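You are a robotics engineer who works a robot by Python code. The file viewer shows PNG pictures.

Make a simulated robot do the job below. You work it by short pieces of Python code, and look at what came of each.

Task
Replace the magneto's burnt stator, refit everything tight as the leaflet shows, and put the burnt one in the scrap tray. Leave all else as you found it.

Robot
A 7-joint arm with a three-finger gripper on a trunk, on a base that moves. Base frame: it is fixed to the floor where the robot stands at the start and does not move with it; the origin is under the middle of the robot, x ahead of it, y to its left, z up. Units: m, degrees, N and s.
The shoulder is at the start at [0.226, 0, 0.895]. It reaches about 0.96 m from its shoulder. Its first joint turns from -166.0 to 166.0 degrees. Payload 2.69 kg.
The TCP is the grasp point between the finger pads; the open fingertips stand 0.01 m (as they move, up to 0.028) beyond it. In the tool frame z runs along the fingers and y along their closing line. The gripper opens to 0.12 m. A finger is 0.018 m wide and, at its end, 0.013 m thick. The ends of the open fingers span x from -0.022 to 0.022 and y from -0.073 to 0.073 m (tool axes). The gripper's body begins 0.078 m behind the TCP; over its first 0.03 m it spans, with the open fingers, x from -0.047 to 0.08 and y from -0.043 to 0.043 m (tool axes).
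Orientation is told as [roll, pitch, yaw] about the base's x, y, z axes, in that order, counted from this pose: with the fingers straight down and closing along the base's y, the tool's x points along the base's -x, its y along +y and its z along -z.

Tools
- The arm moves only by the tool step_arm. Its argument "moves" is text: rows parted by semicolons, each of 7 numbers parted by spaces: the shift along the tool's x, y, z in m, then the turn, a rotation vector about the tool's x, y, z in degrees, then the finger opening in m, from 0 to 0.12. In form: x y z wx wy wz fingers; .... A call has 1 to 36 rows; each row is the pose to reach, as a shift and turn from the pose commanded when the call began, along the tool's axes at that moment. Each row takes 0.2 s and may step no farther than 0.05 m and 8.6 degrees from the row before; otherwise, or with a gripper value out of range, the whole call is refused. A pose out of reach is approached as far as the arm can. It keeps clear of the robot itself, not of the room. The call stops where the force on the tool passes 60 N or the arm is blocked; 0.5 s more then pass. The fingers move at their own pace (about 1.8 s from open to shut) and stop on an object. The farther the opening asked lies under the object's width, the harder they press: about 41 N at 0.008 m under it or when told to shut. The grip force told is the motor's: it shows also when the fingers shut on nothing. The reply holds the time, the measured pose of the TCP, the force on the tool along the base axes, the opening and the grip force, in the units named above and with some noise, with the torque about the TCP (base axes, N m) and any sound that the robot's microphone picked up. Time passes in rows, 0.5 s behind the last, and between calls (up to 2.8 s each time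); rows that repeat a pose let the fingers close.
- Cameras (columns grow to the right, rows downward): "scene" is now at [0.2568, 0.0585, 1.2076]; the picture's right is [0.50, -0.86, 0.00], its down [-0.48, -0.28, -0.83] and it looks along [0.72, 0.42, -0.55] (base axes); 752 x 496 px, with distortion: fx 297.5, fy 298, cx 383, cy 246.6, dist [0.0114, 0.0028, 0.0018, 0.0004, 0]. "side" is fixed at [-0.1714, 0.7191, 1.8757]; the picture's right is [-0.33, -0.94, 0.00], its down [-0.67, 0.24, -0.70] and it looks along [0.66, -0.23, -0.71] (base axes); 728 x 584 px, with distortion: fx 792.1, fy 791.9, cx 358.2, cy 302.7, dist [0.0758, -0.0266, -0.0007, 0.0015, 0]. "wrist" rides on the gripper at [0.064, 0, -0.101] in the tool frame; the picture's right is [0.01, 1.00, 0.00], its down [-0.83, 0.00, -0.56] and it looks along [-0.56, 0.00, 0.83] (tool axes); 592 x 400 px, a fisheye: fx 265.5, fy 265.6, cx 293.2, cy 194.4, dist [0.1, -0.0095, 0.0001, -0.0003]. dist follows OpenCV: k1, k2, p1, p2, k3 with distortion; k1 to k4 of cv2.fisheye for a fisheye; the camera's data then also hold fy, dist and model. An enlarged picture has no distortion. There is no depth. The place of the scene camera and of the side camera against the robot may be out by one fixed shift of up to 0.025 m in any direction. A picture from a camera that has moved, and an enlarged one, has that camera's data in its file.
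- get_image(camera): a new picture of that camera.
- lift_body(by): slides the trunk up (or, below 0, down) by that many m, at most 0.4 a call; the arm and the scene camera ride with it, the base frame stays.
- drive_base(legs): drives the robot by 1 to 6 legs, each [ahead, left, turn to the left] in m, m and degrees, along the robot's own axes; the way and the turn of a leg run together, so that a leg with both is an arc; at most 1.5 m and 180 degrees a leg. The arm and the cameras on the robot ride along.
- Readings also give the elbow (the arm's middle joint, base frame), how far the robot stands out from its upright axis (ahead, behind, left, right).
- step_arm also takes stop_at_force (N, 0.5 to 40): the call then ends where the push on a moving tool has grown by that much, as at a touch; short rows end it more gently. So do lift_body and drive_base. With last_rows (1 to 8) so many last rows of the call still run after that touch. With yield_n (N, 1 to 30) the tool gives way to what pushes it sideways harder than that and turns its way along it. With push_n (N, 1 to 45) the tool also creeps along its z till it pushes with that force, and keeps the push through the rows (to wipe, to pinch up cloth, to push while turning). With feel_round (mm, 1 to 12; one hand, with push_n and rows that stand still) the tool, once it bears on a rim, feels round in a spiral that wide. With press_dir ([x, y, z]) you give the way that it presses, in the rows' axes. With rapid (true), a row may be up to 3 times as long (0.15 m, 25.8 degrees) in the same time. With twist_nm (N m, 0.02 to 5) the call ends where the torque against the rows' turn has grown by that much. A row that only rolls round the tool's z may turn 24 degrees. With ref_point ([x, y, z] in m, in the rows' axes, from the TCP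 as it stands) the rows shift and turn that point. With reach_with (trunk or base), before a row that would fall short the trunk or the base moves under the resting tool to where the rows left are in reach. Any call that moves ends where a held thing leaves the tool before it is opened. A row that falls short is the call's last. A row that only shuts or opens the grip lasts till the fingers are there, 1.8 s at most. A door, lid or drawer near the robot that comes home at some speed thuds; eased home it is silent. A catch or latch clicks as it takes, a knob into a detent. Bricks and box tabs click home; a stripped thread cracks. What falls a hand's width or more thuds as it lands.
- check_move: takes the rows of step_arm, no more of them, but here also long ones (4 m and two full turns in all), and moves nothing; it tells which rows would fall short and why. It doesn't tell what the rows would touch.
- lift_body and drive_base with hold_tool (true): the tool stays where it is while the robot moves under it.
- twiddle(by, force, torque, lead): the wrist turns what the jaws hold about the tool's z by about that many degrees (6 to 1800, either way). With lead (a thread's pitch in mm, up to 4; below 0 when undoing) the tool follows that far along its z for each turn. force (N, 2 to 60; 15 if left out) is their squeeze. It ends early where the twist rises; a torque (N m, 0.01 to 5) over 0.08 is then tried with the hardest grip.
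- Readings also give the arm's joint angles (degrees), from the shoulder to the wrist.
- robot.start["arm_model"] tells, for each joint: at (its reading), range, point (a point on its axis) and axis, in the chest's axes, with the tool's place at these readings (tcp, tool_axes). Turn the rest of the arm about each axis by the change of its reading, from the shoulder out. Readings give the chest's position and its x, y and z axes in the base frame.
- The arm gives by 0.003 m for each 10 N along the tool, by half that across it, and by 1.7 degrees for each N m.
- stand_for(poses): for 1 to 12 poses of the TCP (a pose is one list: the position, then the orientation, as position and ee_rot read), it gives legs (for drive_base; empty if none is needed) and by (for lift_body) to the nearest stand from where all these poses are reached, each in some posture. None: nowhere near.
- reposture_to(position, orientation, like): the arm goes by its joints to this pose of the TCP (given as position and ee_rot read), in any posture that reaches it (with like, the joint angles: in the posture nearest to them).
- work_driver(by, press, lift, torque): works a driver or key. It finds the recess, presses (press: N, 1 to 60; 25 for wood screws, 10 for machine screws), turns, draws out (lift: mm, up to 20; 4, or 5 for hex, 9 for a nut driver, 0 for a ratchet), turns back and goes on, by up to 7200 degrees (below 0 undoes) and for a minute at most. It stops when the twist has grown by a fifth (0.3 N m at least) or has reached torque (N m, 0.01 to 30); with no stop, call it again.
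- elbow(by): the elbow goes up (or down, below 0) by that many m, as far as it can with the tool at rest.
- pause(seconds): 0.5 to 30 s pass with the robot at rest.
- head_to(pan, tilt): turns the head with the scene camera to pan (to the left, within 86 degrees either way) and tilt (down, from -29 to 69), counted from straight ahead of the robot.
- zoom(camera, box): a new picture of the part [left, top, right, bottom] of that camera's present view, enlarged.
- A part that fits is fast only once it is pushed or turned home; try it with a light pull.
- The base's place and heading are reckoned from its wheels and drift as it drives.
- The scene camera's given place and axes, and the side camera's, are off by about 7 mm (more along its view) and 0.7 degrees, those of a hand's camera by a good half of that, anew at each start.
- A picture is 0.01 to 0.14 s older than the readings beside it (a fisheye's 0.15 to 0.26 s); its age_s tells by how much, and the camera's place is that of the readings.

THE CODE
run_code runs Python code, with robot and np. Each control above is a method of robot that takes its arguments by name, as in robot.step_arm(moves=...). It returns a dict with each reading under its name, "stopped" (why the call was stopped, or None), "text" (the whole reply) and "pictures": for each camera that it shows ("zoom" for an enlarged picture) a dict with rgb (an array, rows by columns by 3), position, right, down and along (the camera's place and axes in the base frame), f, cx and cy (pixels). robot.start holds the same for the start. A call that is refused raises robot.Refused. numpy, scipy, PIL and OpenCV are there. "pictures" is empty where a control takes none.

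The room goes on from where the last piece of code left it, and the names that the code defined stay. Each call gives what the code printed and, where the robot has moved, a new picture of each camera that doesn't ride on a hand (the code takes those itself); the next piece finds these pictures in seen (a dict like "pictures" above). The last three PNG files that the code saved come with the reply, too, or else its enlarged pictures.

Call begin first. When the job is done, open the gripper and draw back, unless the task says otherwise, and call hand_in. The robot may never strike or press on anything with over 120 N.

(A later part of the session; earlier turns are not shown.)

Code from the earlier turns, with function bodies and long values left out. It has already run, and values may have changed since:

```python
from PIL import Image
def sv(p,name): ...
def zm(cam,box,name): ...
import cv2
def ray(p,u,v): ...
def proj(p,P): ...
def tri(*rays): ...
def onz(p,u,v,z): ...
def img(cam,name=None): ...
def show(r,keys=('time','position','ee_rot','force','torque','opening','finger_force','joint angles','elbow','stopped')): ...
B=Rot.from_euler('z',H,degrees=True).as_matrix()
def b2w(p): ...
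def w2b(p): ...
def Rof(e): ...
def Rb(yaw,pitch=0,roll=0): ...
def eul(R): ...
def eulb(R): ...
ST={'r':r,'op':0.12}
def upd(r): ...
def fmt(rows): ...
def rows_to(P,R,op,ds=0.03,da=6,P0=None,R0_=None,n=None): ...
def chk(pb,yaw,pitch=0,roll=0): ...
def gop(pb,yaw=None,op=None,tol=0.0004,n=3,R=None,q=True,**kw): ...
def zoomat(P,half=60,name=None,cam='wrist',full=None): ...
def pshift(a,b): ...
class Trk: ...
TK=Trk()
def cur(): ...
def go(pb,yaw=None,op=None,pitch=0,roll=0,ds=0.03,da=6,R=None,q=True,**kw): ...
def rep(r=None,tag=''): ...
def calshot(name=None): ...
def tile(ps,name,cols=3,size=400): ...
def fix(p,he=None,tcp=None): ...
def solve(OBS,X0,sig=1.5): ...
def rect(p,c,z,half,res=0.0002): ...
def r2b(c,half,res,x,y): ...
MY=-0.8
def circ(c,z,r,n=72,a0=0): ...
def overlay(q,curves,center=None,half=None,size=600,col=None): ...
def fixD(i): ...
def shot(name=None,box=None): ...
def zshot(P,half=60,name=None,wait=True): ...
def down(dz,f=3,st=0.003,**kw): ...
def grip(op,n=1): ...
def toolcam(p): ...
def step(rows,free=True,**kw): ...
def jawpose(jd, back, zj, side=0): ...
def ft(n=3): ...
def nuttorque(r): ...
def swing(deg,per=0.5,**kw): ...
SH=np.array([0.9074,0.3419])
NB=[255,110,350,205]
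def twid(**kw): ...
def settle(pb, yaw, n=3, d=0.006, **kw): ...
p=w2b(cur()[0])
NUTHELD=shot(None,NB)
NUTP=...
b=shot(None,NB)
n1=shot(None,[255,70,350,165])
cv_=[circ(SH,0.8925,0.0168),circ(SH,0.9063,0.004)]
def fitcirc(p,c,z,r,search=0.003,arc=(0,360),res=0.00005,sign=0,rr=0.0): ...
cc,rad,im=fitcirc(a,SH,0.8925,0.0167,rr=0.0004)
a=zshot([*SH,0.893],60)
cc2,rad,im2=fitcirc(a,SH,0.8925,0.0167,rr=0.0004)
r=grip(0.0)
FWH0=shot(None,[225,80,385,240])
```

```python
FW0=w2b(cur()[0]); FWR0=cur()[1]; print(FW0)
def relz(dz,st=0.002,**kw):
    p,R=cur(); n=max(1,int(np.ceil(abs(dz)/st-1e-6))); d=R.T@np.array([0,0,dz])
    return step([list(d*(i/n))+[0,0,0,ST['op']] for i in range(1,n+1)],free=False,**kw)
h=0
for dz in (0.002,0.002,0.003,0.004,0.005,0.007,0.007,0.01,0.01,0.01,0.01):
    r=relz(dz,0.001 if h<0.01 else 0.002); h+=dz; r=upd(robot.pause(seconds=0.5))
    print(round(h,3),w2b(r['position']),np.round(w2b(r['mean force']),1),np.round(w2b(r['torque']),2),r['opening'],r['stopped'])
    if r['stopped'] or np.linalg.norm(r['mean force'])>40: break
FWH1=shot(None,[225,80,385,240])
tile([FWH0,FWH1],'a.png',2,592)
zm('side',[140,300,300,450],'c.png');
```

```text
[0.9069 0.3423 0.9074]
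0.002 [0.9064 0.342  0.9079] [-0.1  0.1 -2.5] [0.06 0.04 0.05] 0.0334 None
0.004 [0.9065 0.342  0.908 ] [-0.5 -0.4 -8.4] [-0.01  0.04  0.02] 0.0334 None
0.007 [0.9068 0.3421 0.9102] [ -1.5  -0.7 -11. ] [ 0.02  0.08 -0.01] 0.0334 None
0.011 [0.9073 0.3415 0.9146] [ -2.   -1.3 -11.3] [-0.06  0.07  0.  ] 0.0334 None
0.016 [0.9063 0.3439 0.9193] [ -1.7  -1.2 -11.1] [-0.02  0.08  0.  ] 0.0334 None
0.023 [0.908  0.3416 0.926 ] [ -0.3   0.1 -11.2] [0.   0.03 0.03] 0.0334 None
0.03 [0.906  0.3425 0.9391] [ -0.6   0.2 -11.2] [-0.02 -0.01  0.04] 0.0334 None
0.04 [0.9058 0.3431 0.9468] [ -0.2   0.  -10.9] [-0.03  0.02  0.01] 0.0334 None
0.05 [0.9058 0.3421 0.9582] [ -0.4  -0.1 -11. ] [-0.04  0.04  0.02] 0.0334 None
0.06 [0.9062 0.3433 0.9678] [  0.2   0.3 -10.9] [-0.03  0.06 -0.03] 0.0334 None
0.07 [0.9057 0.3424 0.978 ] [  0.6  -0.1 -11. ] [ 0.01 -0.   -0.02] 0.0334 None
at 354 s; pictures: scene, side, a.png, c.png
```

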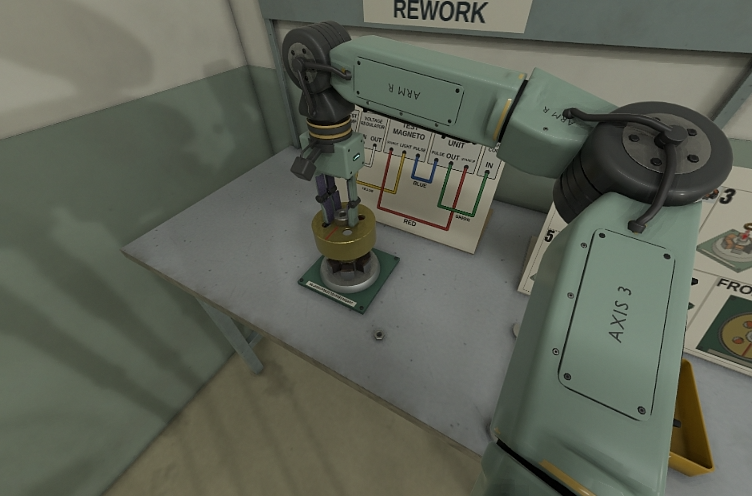

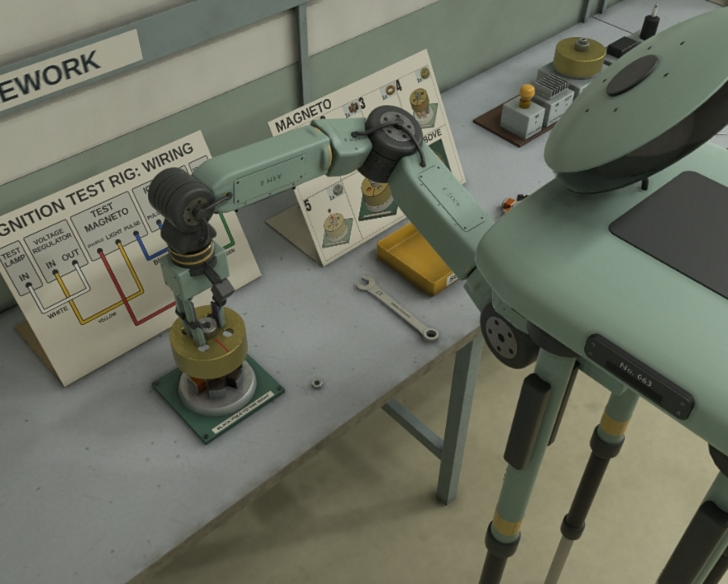

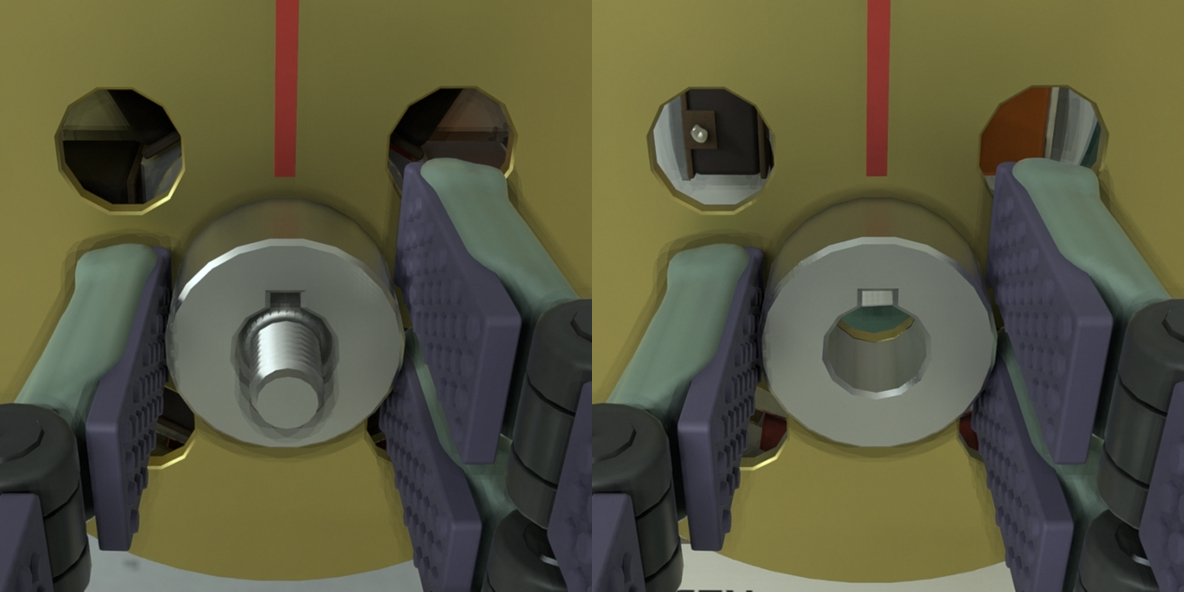

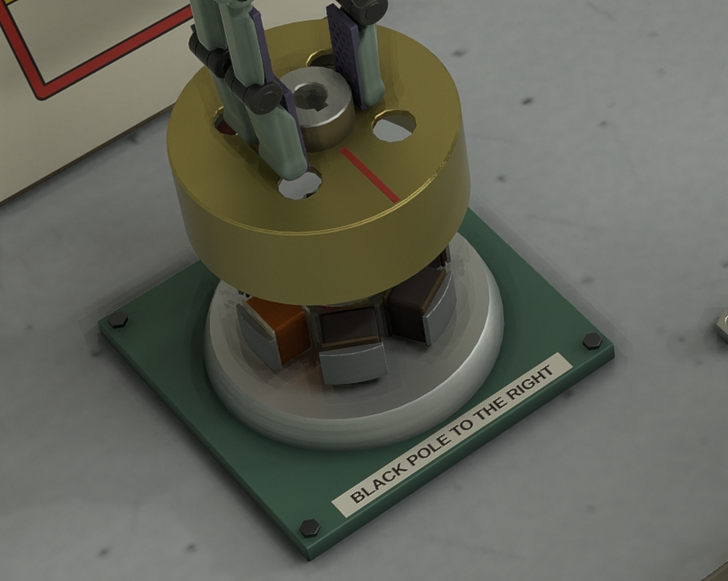

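```python
ST['w']=11
FWP=np.array([0.93,0.125])
r=go([FW0[0],FW0[1],1.02],MY,ds=0.006)
r=go([*FWP,1.02],MY,ds=0.015)
r=go([*FWP,0.895],MY,ds=0.012)
r=go([*FWP,0.862],MY,ds=0.0015,stop_at_force=7)
print(ft(2))
FWH2=shot(None,[225,80,385,240])
tile([FWH1,FWH2],'a.png',2,592)
```

```text
t 355.6 P [0.9051 0.3435 1.0208] C [0.9063 0.3428 1.0202] E [-0.3  0.  -0.5] F [ -0.1   0.2 -11.5] T [ 0.01  0.03 -0.02] op 0.0334 ff 40.5 q [  7 115 -78  91 -64 101 -90] stop None
 t 359.1 P [0.9298 0.1232 1.0191] C [0.9299 0.1244 1.0197] E [-0.1  0.  -0.9] F [  0.   -0.4 -10. ] T [-0.01  0.    0.02] op 0.0334 ff 41.1 q [  42  109  -65  110  -63  105 -103] stop None
 t 361.8 P [0.93   0.1265 0.8956] C [0.93   0.1254 0.8952] E [-0.2  0.1 -0.9] F [  0.2   0.5 -10.6] T [-0.   -0.01  0.  ] op 0.0334 ff 41.4 q [  43  101  -77  120  -74   96 -101] stop None
 t 365.1 P [0.9296 0.1255 0.8786] C [0.9296 0.1255 0.8786] E [-0.2  0.  -0.9] F [  0.1  -0.  -10.2] T [-0.01  0.   -0.02] op 0.0334 ff 40.7 q [  43   99  -79  120  -76   95 -100] stop stopped in row 14: the force on the tool changed by as much as was asked; the commanded pose now lies on the row's line, as far along as the tool got
    ["stopped in row 14: the force on the tool changed by as much as was asked; the commanded pose now lies on the row's line, as far along as the tool got"]
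(array([ 0.4689,  0.2623, -9.39  ]), array([-0.0537,  0.0273, -0.005 ]))
at 367 s; pictures: scene, side, a.png
```

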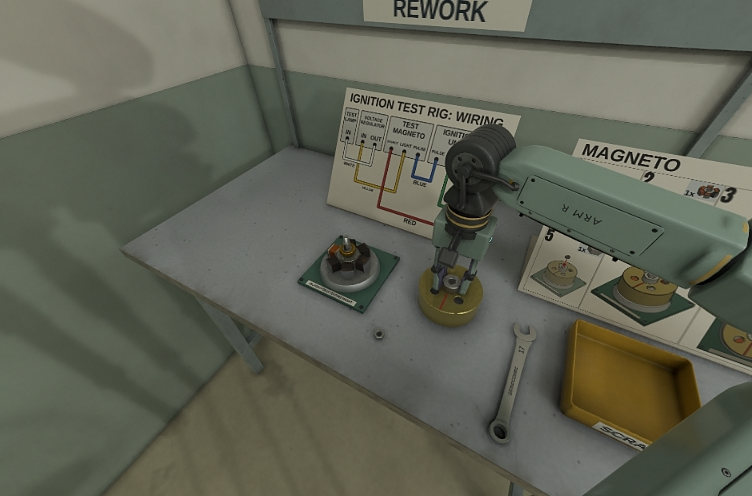

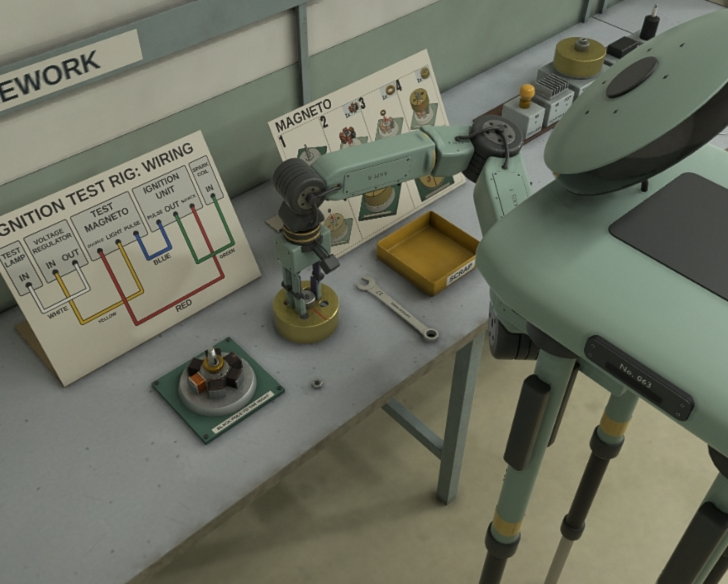

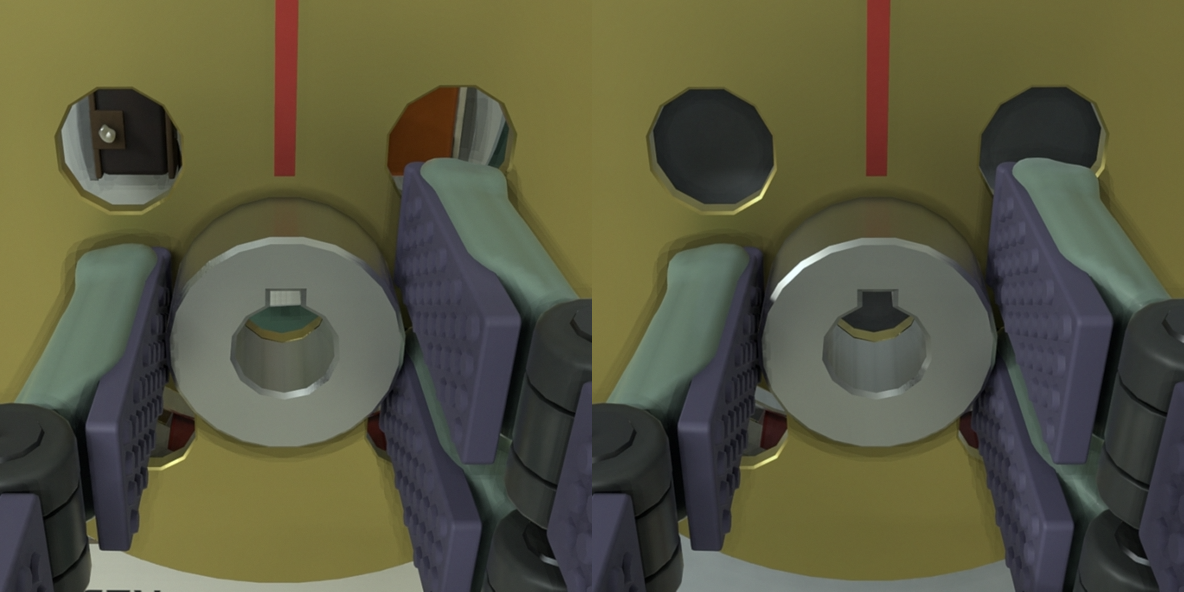

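```python
r=relz(-0.002,0.001); print(ft(1))
grip(0.048); ST['w']=0
r=upd(robot.pause(seconds=0.5)); TK.reset(r); rep(r)
go([*FWP,0.92],MY,ds=0.01)
go([*FWP,0.97],MY,op=0.10)
go([*SH,0.97],MY)
settle([*SH,0.945],MY,1)
st1=zshot([*SH,0.85],90,'a.png')
go([SH[0]-0.10,SH[1],0.93],MY,pitch=-15)
st2=zshot([*SH,0.86],60,'b.png')
zm('side',[170,335,260,415],'c.png');
```

```text
(array([-0.4027,  0.0455, -5.98  ]), array([ 0.1464, -0.0382,  0.01  ]))
 t 369.4 P [0.9294 0.1254 0.8787] C [0.9294 0.1254 0.8787] E [-0.1  0.  -0.9] F [-0.4  0.5  0.1] T [-0.01  0.    0.02] op 0.0478 ff 0.1 q [  44   99  -79  120  -76   95 -101] stop None
    ['mean force: [-0.15, 0.27, -0.11]']
 t 371.4 P [0.931  0.1243 0.9166] C [0.9305 0.1246 0.9183] E [-0.1  0.1 -0.9] F [ 0.9  0.3 -0.9] T [-0.   -0.01 -0.01] op 0.0478 ff 0.1 q [  43  102  -74  118  -72   98 -101] stop None
 t 372.6 P [0.9295 0.1246 0.9705] C [0.9298 0.1247 0.9702] E [ 0.6 -0.1 -0.6] F [ 0.7  0.9 -0.3] T [-0.02 -0.04  0.02] op 0.1001 ff 0.0 q [  43  105  -69  115  -67  101 -102] stop None
 t 374.7 P [0.907  0.3412 0.9705] C [0.9071 0.3416 0.9703] E [ 0.2  0.  -0.6] F [ 0.2 -1.1  0.2] T [ 0.02  0.02 -0.02] op 0.1001 ff 0.0 q [  8 111 -80  96 -68  98 -88] stop None
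 t 377.7 P [0.8084 0.3414 0.9289] C [0.8076 0.3418 0.9297] E [  0.3 -15.1  -0.8] F [0.5 0.1 0.7] T [-0.02 -0.02 -0.01] op 0.1001 ff 0.1 q [  5 112 -79 120 -79  95 -63] stop None
at 378 s; pictures: scene, side, a.png, b.png, c.png
```

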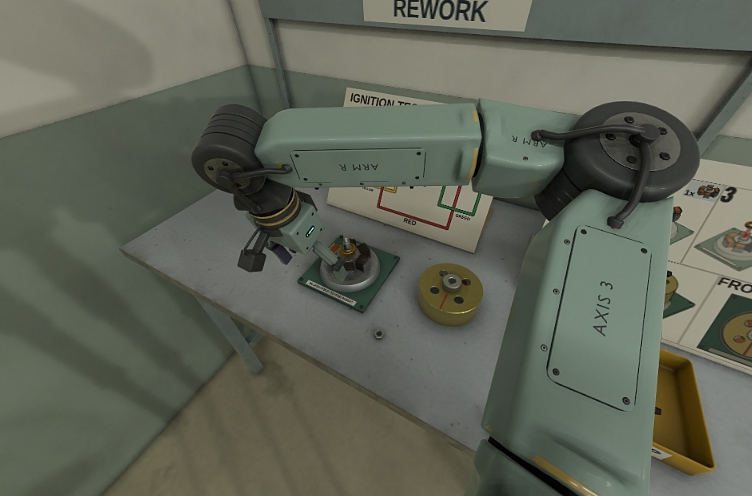

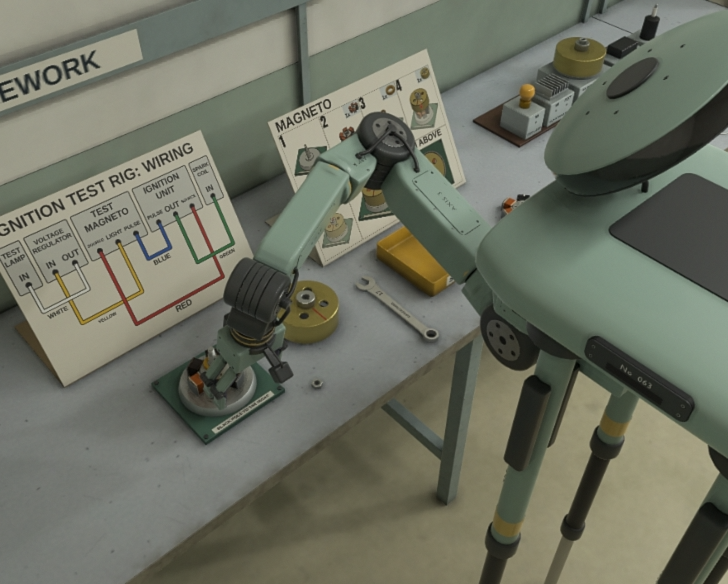

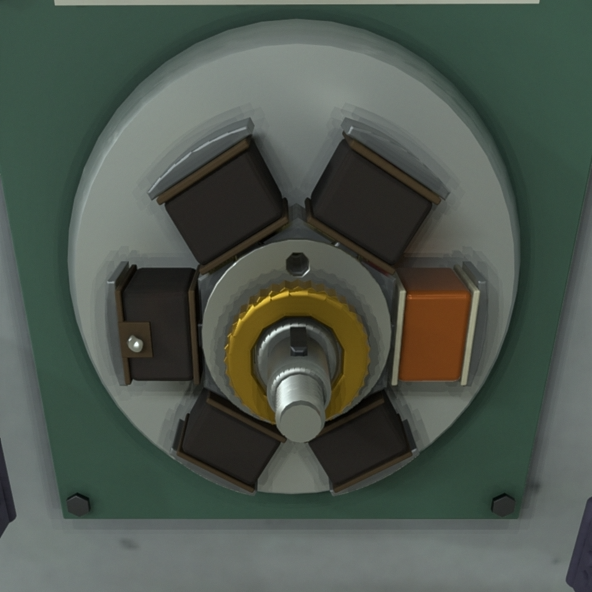

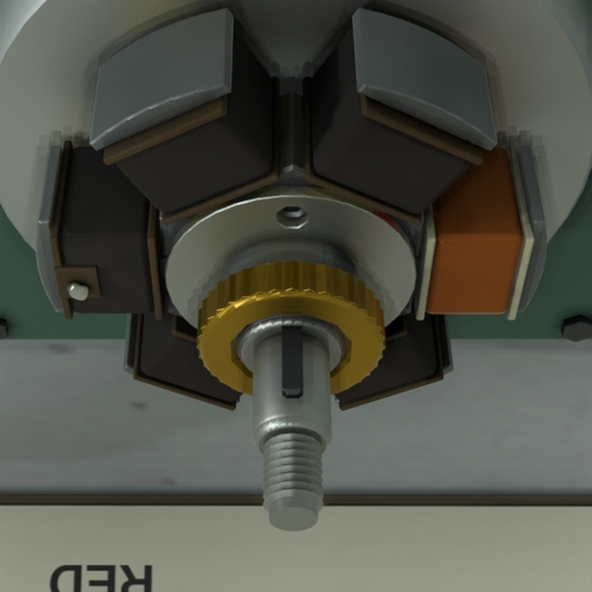

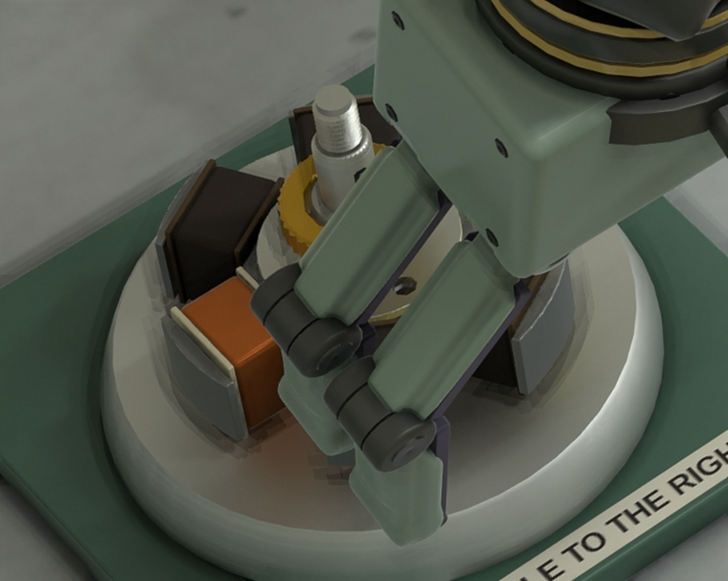

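```python
def axis_z(p,u,v,c=None,off=(0,0)):
    # height at which the pixel's ray passes the vertical line through c+off
    c=(SH if c is None else c)+np.array(off); o,d=ray(p,u,v); o=w2b(o); d=w2b(d)
    t=((c-o[:2])@d[:2])/(d[:2]@d[:2]); X=o+t*d; return X
print('tip',tri(ray(st1,299.5,421),ray(st2,293,518))[0]@B)
print('hole',tri(ray(st1,297,264),ray(st2,292,216))[0]@B)
print('solder',tri(ray(st1,135,344),ray(st2,78,291))[0]@B)
print('key top',tri(ray(st1,298,352),ray(st2,293,393))[0]@B)
print('ring front',tri(ray(st1,297,288),ray(st2,292,291))[0]@B)
print('shoe corner L',tri(ray(st1,252,133),ray(st2,230,92))[0]@B,'R',tri(ray(st1,344,134),ray(st2,358,93))[0]@B)
print('shoe corner L2',tri(ray(st1,150,196),ray(st2,91,147))[0]@B,'R2',tri(ray(st1,448,200),ray(st2,495,147))[0]@B)
print('shoe bottom',axis_z(st2,232,10,(tri(ray(st1,252,133),ray(st2,230,92))[0]@B)[:2]))
print('bolts',tri(ray(st1,78,505),ray(st2,-5,327))[0]@B,tri(ray(st1,503,505),ray(st2,579,329))[0]@B)
cv_=[circ(SH,0.8700,0.015),circ(SH,0.8620,0.015),circ(SH,0.8555,0.022),circ(SH,0.891,0.007),circ(SH,0.9063,0.004),circ(SH,0.870,0.009)]
tile([overlay(st1,cv_,[*SH,0.87],150,800),overlay(st2,cv_,[*SH,0.875],200,800)],'a.png',2,800)
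```

```text
tip [0.907  0.3416 0.906 ]
hole [0.8906 0.3419 0.855 ]
solder [0.9084 0.3017 0.8575]
key top [0.9006 0.3417 0.8861]
ring front [0.8916 0.3417 0.8713]
shoe corner L [0.8635 0.3319 0.8519] R [0.8641 0.3525 0.8518]
shoe corner L2 [0.8758 0.3079 0.852 ] R2 [0.878  0.3767 0.8507]
shoe bottom [0.8634 0.3309 0.831 ]
bolts [0.9831 0.2652 0.8097] [0.9842 0.415  0.8106]
at 378 s; pictures: a.png
```

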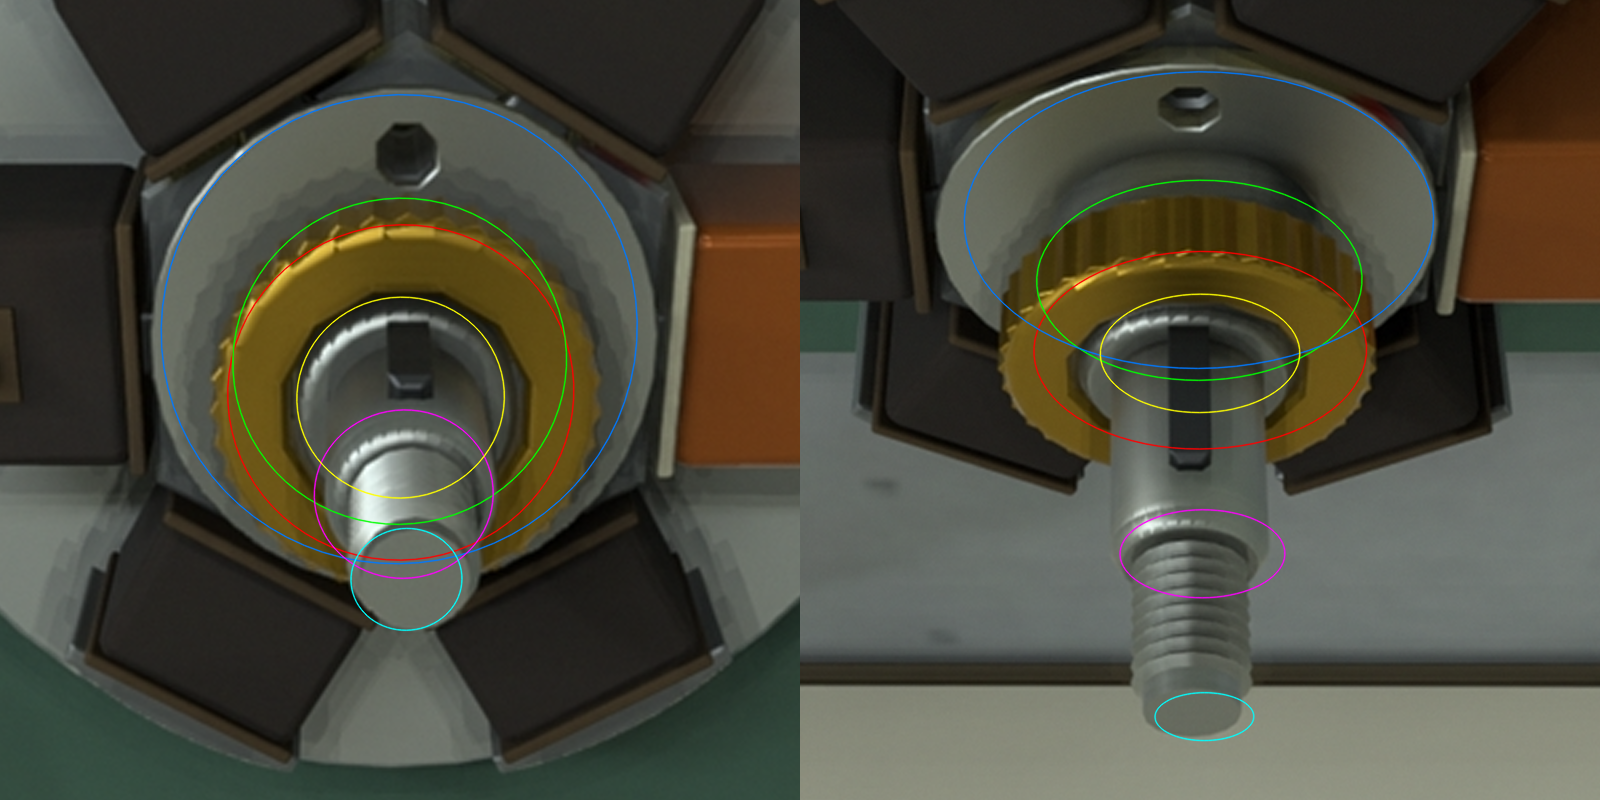

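```python
go([SH[0]-0.05,SH[1],0.96],0,op=0.046)
go([*SH,0.96],-110)
go([*SH,0.905],-110,ds=0.008)
a=zshot([*SH,0.871],55)
cc,rad,im=fitcirc(a,SH,0.8705,0.0166,rr=0.0004,arc=(-110+180-100,-110+180+100)); print(cc,rad,w2b(cur()[0]))
r=go([*((cc+SH)/2),0.891],-110,ds=0.002,stop_at_force=3)
RB=[240,95,365,220]
b=shot(None,RB)
r=grip(0.0); rep(r); print(ft(2))
c=shot(None,RB)
tile([im,b,c],'a.png',3,592)
```

```text
t 379.2 P [0.8578 0.341  0.9585] C [0.8575 0.3417 0.9597] E [0.1 0.4 0.3] F [-0.   0.4 -0.2] T [-0.04 -0.    0.01] op 0.046 ff 0.0 q [  8 107 -75 104 -70  99 -80] stop None
 t 383.4 P [0.9074 0.3424 0.9592] C [0.9074 0.342  0.9598] E [   0.    -0.2 -110.1] F [ 0.3 -0.5 -0.2] T [-0.01  0.    0.  ] op 0.0456 ff 0.1 q [  9 113 -83  96 -67  94  20] stop None
 t 385.1 P [0.9068 0.3424 0.9062] C [0.9073 0.342  0.9052] E [   0.    -0.2 -110. ] F [-0.4 -0.6  0.2] T [ 0.    0.   -0.04] op 0.0456 ff 0.0 q [  9 109 -87 100 -71  90  22] stop None
[0.9077 0.3443] 0.016499999999999997 [0.9073 0.342  0.9052]
 t 387.5 P [0.9084 0.3428 0.8908] C [0.9077 0.343  0.891 ] E [   0.1   -0.2 -110. ] F [-0.5  0.1 -0.4] T [ 0.04 -0.01  0.03] op 0.0456 ff 0.1 q [  9 108 -88 101 -72  89  22] stop None
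 t 389.0 P [0.908  0.3429 0.891 ] C [0.9077 0.343  0.891 ] E [   0.    -0.1 -109.8] F [-0.9  1.3  0.4] T [0.04 0.04 0.03] op 0.0324 ff 40.9 q [  9 108 -88 101 -72  89  22] stop None
    ['mean force: [-0.77, -0.35, 0.17]']
(array([-1.3714,  0.9269,  0.    ]), array([0.0124, 0.0436, 0.05  ]))
at 391 s; pictures: scene, side, a.png
```

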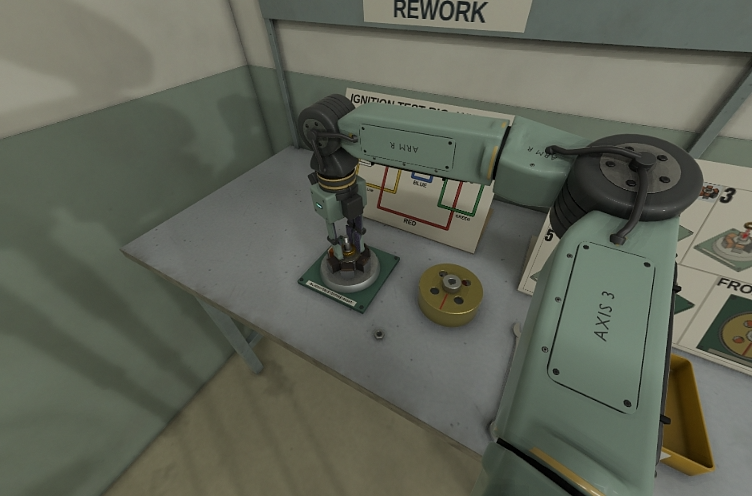

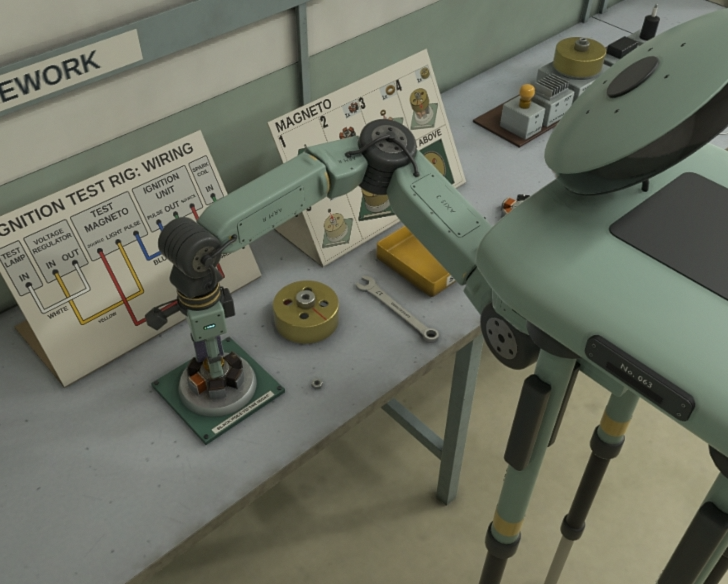

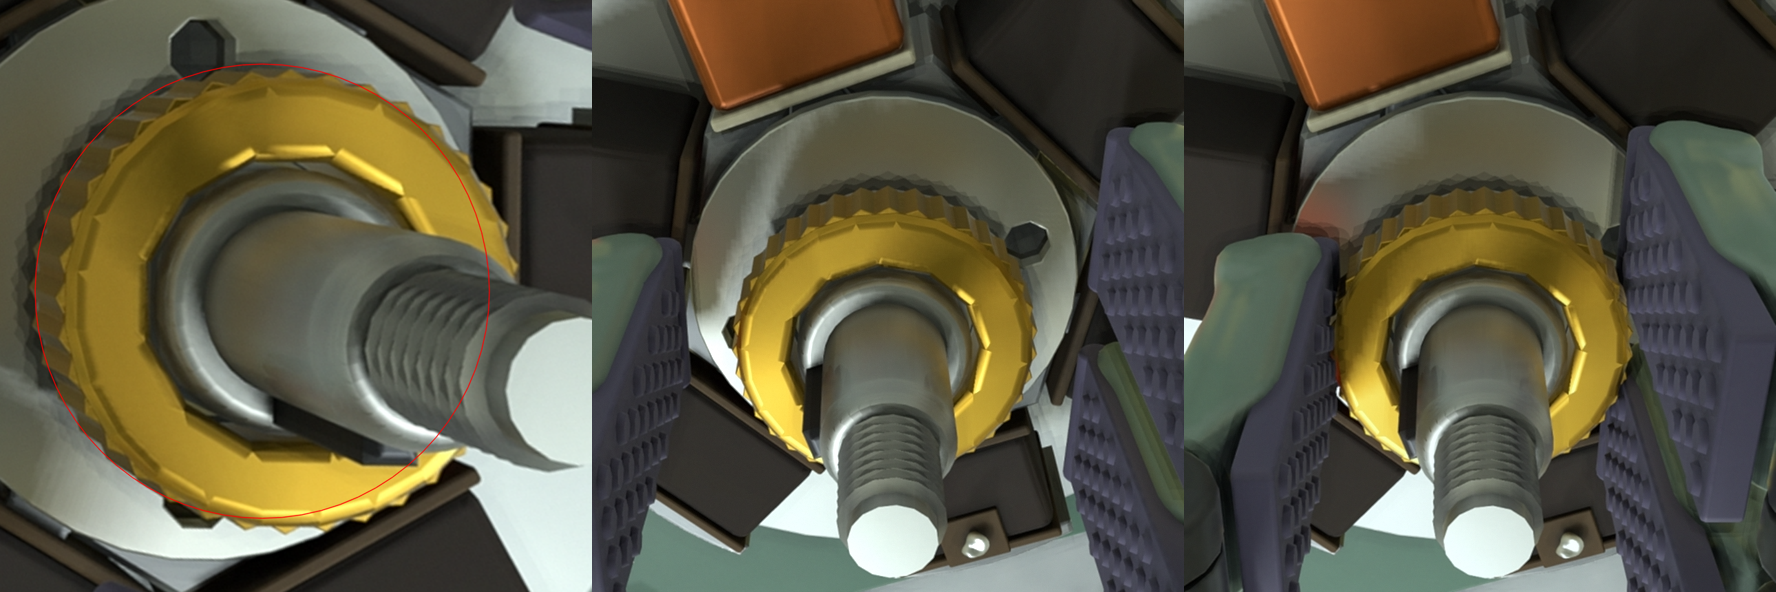

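```python
print(w2b(onz(b,299,541,0.906)),w2b(onz(c,301.5,541,0.906)))
grip(0.042)
def tipfit(half=35,z=0.906):
    a=zshot([*SH,z],half)
    cc,rad,im=fitcirc(a,SH,z,0.0039,search=0.0025,rr=0.0001)
    return cc,im
go([*SH,0.891],-110)
cc,im=tipfit(); print(cc)
r=grip(0.0); rep(r); F0,T0=ft(2); print(F0,T0)
def turnz(deg,per=2,lead=0,**kw):
    # deg>0: anticlockwise from above
    n=max(1,int(np.ceil(abs(deg)/per)))
    return step([[0,0,-lead*deg/360*i/n,0,0,-deg*i/n,ST['op']] for i in range(1,n+1)],free=False,**kw)
c0=shot(None,RB); tot=0
for d in (1,1,1,2,3,4,4,4,5,5,5,10):
    r=turnz(d,1,0.0015); tot+=d; F,T=ft(2); print(tot,np.round(eulb(Rof(ST['r']['ee_rot']))[2],1),np.round(F,1),np.round(T,2),ST['r']['opening'])
c1=shot(None,RB)
tile([im,c0,c1],'a.png',3,592)
```

```text
[0.9077 0.3433 0.906 ] [0.908  0.3432 0.906 ]
 t 391.7 P [0.9084 0.3415 0.8915] C [0.9075 0.3418 0.8911] E [   0.    -0.2 -110.3] F [-0.2 -1.   0. ] T [-0.01  0.02 -0.01] op 0.0421 ff 0.1 q [  9 108 -88 101 -72  89  22] stop None
[0.9078 0.3433]
 t 393.2 P [0.9072 0.3418 0.8911] C [0.9075 0.3418 0.8911] E [   0.    -0.2 -110.2] F [-2.   0.2 -0.1] T [ 0.02 -0.01  0.03] op 0.0324 ff 40.5 q [  9 108 -88 101 -72  89  22] stop None
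    ['mean force: [-0.96, -0.22, -0.12]']
[-2.3105  1.2723  0.075 ] [0.0057 0.0139 0.03  ]
1 -109.2 [-0.2  1.   0.3] [ 0.05  0.07 -0.15] 0.0324
2 -108.6 [-0.2  0.7 -0.1] [ 0.02  0.09 -0.22] 0.0324
3 -107.6 [ 0.   0.5 -0. ] [ 0.03  0.04 -0.29] 0.0324
5 -105.3 [-0.5  0.4 -0.1] [ 0.07  0.11 -0.29] 0.032
8 -102.5 [-1.2  2.9  0.2] [ 0.05  0.02 -0.33] 0.032
12 -98.4 [-1.5  2.4  0. ] [ 0.03 -0.02 -0.3 ] 0.032
16 -94.7 [-0.5  0.4  0.2] [-0.01  0.02 -0.24] 0.032
20 -90.5 [-1.7  2.8  0.1] [ 0.05 -0.01 -0.25] 0.032
25 -85.4 [-0.6  0.6 -0. ] [ 0.02 -0.   -0.19] 0.032
30 -80.0 [ 0.1 -0.1 -0.1] [-0.02  0.   -0.09] 0.032
35 -75.2 [-0.2 -0.3  0. ] [-0.05  0.   -0.03] 0.032
45 -65.1 [ 0.2  0.2 -0.1] [ 0.01  0.01 -0.03] 0.0321
at 419 s; pictures: scene, side, a.png
```

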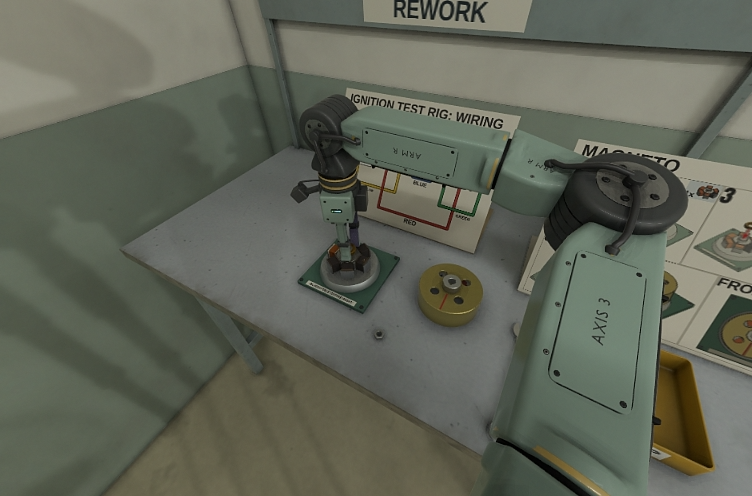

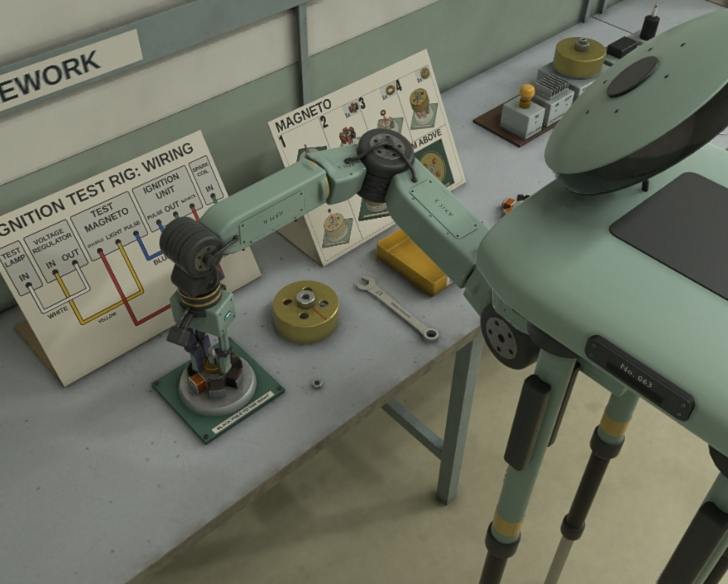

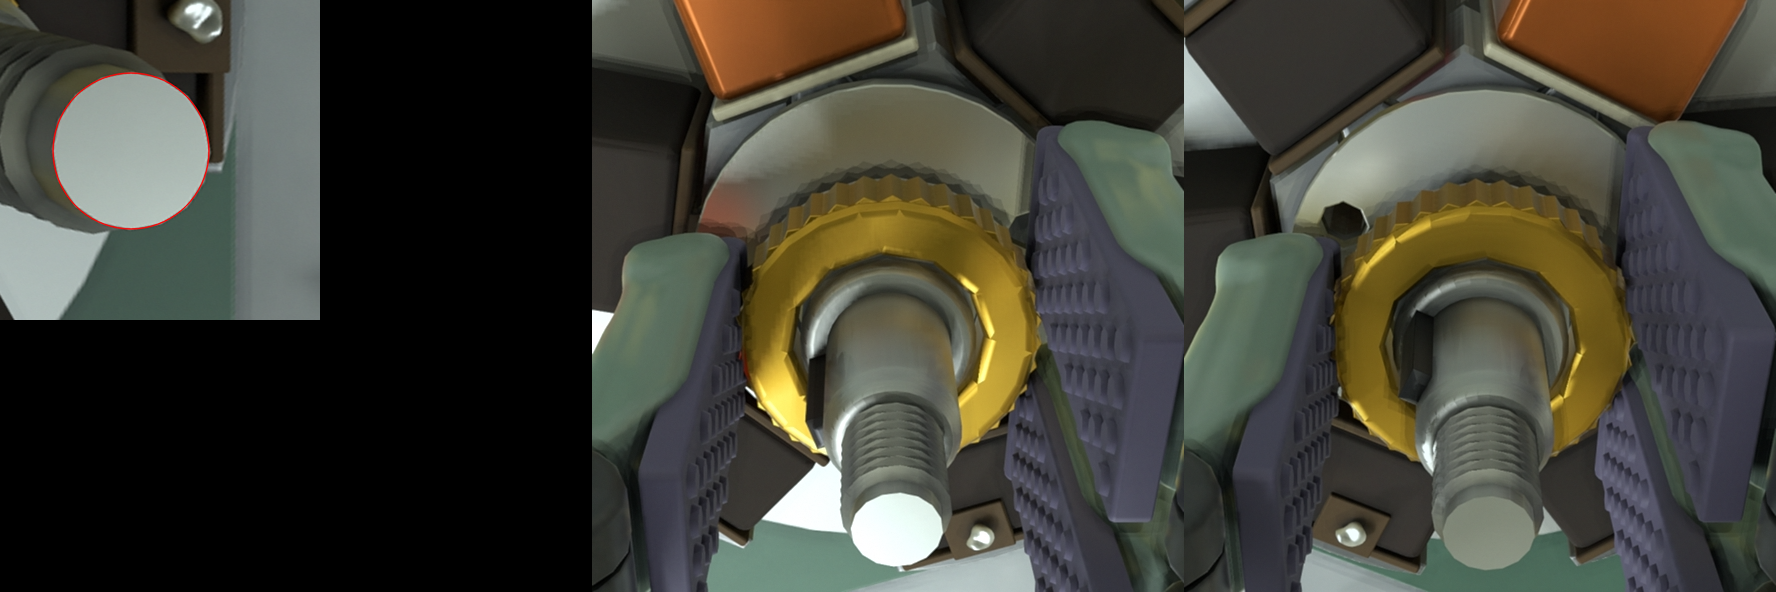

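```python
r=twid(by=-720,force=20,lead=-1.5); print(w2b(r['elbow']))
c2=shot(None,RB)
tile([c1,c2],'a.png',2,592)
zm('side',[170,335,260,415],'c.png');
```

```text
t 477.7 P [0.9073 0.3425 0.8933] C [0.9073 0.3425 0.8933] E [  0.2   0.6 -65.2] F [ 1.1 -0.5 -0.5] T [ 0.05 -0.01  0.01] op 0.0475 ff 0.0 q [  9 107 -87 101 -72  89 -22] stop None
    ['mean force: [0.06, -0.06, 0.0]', 'fingers rolled: -720.0', 'strokes: 6']
[ 0.8895 -0.0215  1.1178]
at 478 s; pictures: scene, side, a.png, c.png
```

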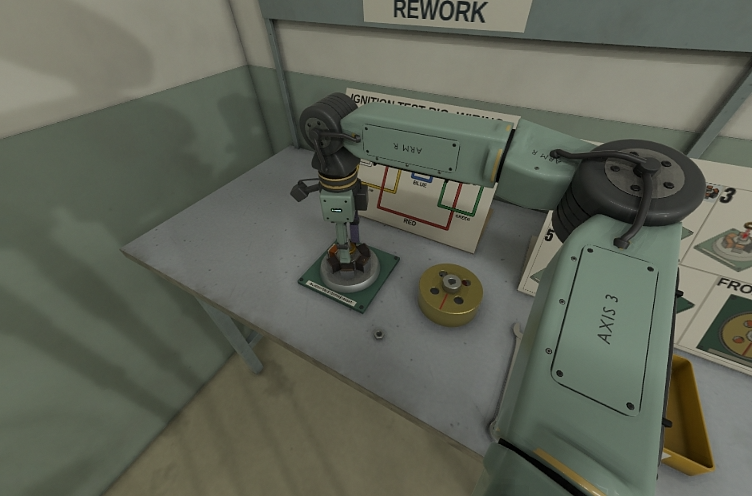

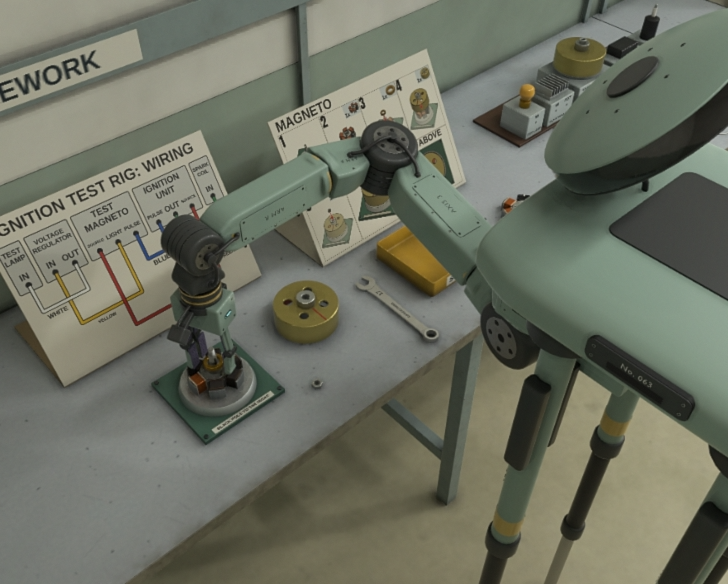

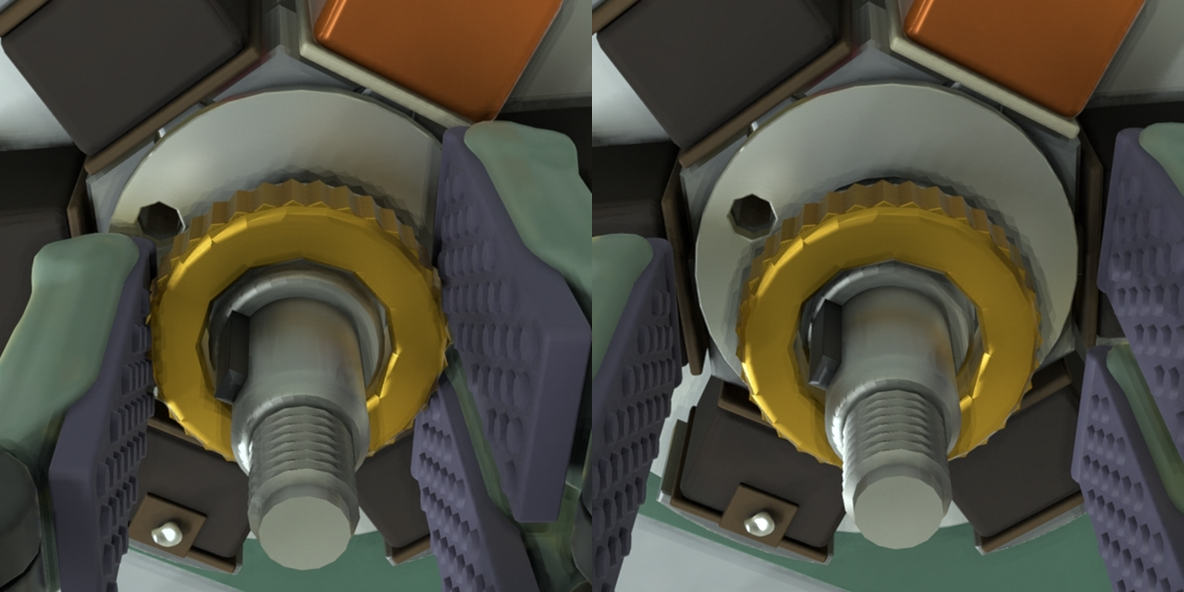

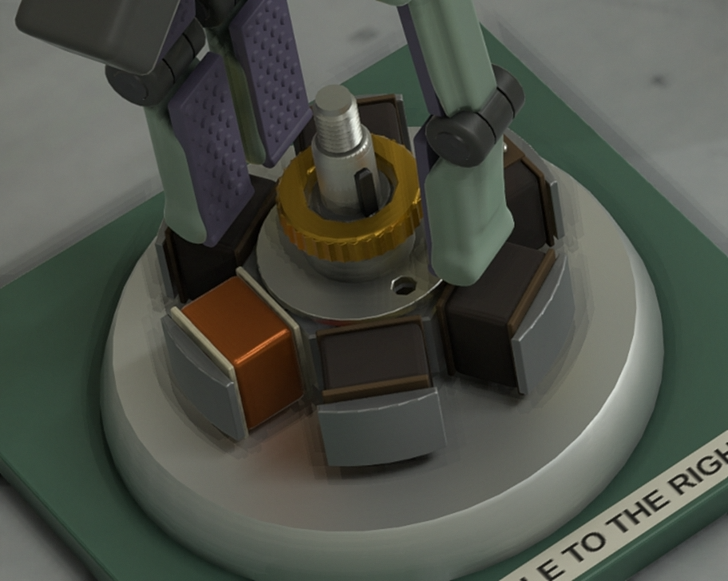

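```python
r=twid(by=-720,force=20,lead=-1.5); print(w2b(r['elbow']))
c3=shot(None,RB)
tile([c2,c3],'a.png',2,592)
zm('side',[170,335,260,415],'c.png');
```

```text
t 511.0 P [0.9081 0.3429 0.8995] C [0.9081 0.3429 0.8995] E [ 0.3 -0.5 64.6] F [-0.1 -0.3 -0.7] T [ 0.01 -0.02 -0.03] op 0.032 ff 40.7 q [   8   99  -79  101  -79   98 -150] stop it has come off its thread and is still held
    ['fingers rolled: -490.0', 'strokes: 4', 'stopped: it has come off its thread and is still held']
[ 0.8992 -0.0182  1.0707]
at 512 s; pictures: scene, side, a.png, c.png
```

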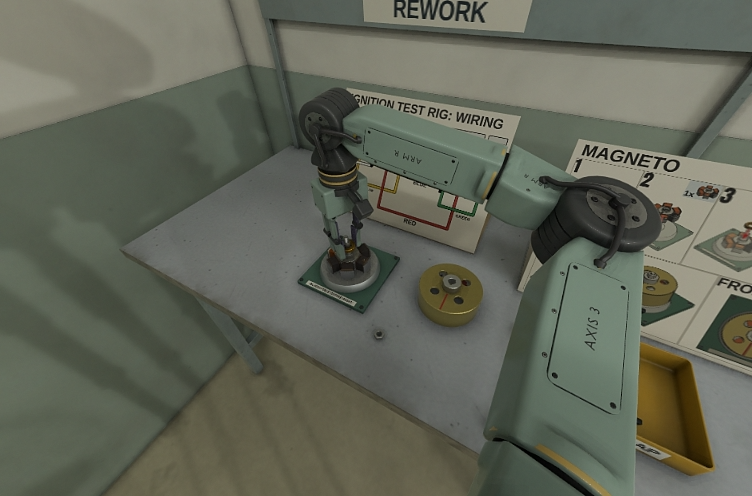

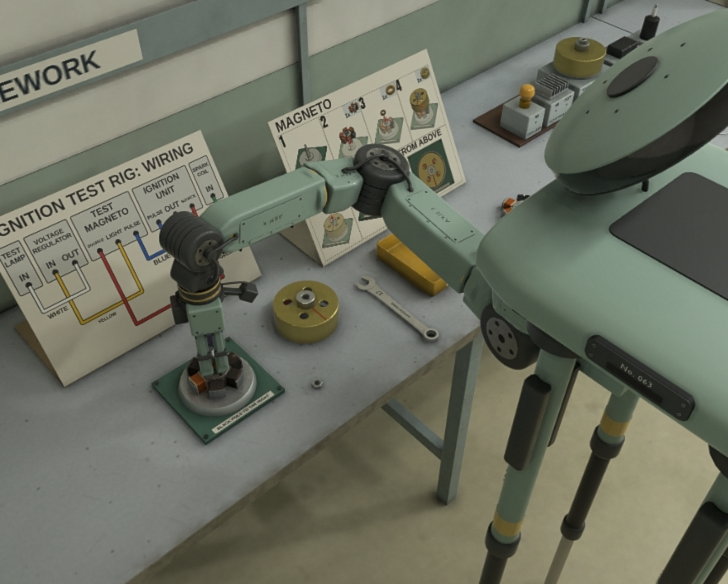

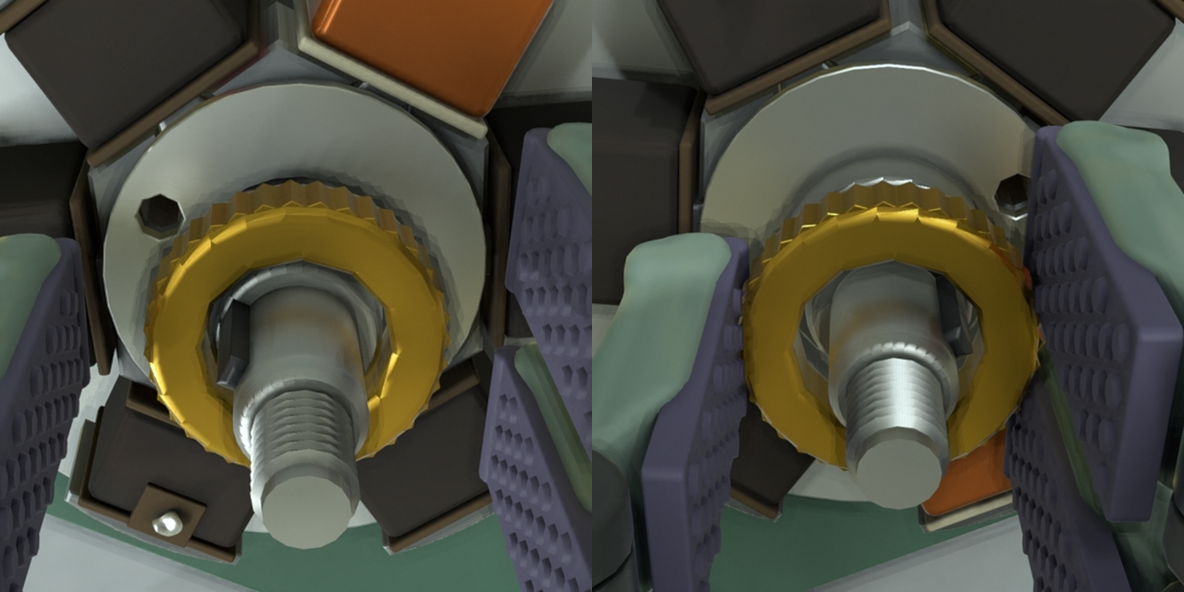

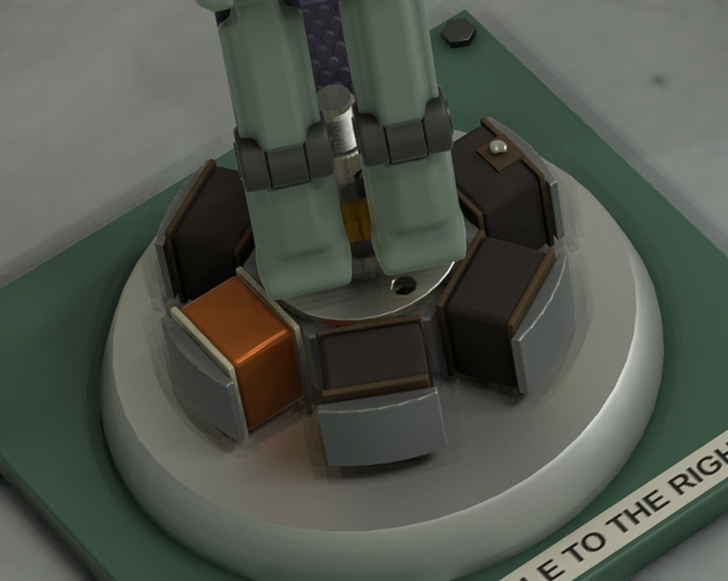

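```python
ST['op']=0.0
p=w2b(cur()[0]); r=go([*((p[:2]+SH)/2),0.95],ds=0.002,stop_at_force=5)
RINGHELD=shot(None,RB)
RINGP=np.array([0.81,0.49])
if not r['stopped']:
    go([SH[0],SH[1],0.97],0)
    go([*RINGP,0.95],0)
    go([*RINGP,0.84],0)
    r=go([*RINGP,0.825],0,ds=0.0007,stop_at_force=2.5)
    print(ft(1))
b=shot(None,RB)
tile([RINGHELD,b],'a.png',2,592)
```

```text
t 517.1 P [0.9073 0.3425 0.9512] C [0.9075 0.3424 0.9506] E [ 0.3 -0.5 64.6] F [ 1.3  0.9 -0.1] T [-0.03 -0.01  0.01] op 0.032 ff 40.9 q [   7  102  -75   98  -75  102 -151] stop None
 t 520.2 P [0.908  0.3403 0.9703] C [0.9076 0.3413 0.9701] E [ 0.2  0.  -0. ] F [ 0.6 -0.  -0.1] T [ 0.05 -0.01 -0.02] op 0.032 ff 41.0 q [  8 110 -79  96 -69  98 -89] stop None
 t 521.8 P [0.8099 0.4897 0.9498] C [0.8099 0.4899 0.9498] E [-0.3  0.   0. ] F [-0.4  0.3 -0.8] T [-0.04 -0.04  0.01] op 0.032 ff 41.1 q [-18 110 -86  84 -71  96 -77] stop None
 t 523.1 P [0.8097 0.4903 0.8405] C [0.8099 0.4901 0.8401] E [-0.2  0.1 -0. ] F [-0.4  0.3  0.6] T [-0.01  0.02  0.02] op 0.032 ff 40.9 q [-16 102 -93  89 -78  88 -75] stop None
 t 527.6 P [0.8086 0.4898 0.8285] C [0.8086 0.4898 0.8285] E [-0.2  0.  -0. ] F [-0.1  0.2  0.3] T [ 0.03  0.01 -0.02] op 0.032 ff 40.4 q [-16 101 -94  90 -79  87 -74] stop stopped in row 20: the force on the tool changed by as much as was asked; the commanded pose now lies on the row's line, as far along as the tool got
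    ["stopped in row 20: the force on the tool changed by as much as was asked; the commanded pose now lies on the row's line, as far along as the tool got"]
(array([-0.1474, -0.3611,  0.25  ]), array([ 0.0093, -0.0038,  0.01  ]))
at 529 s; pictures: scene, side, a.png
```

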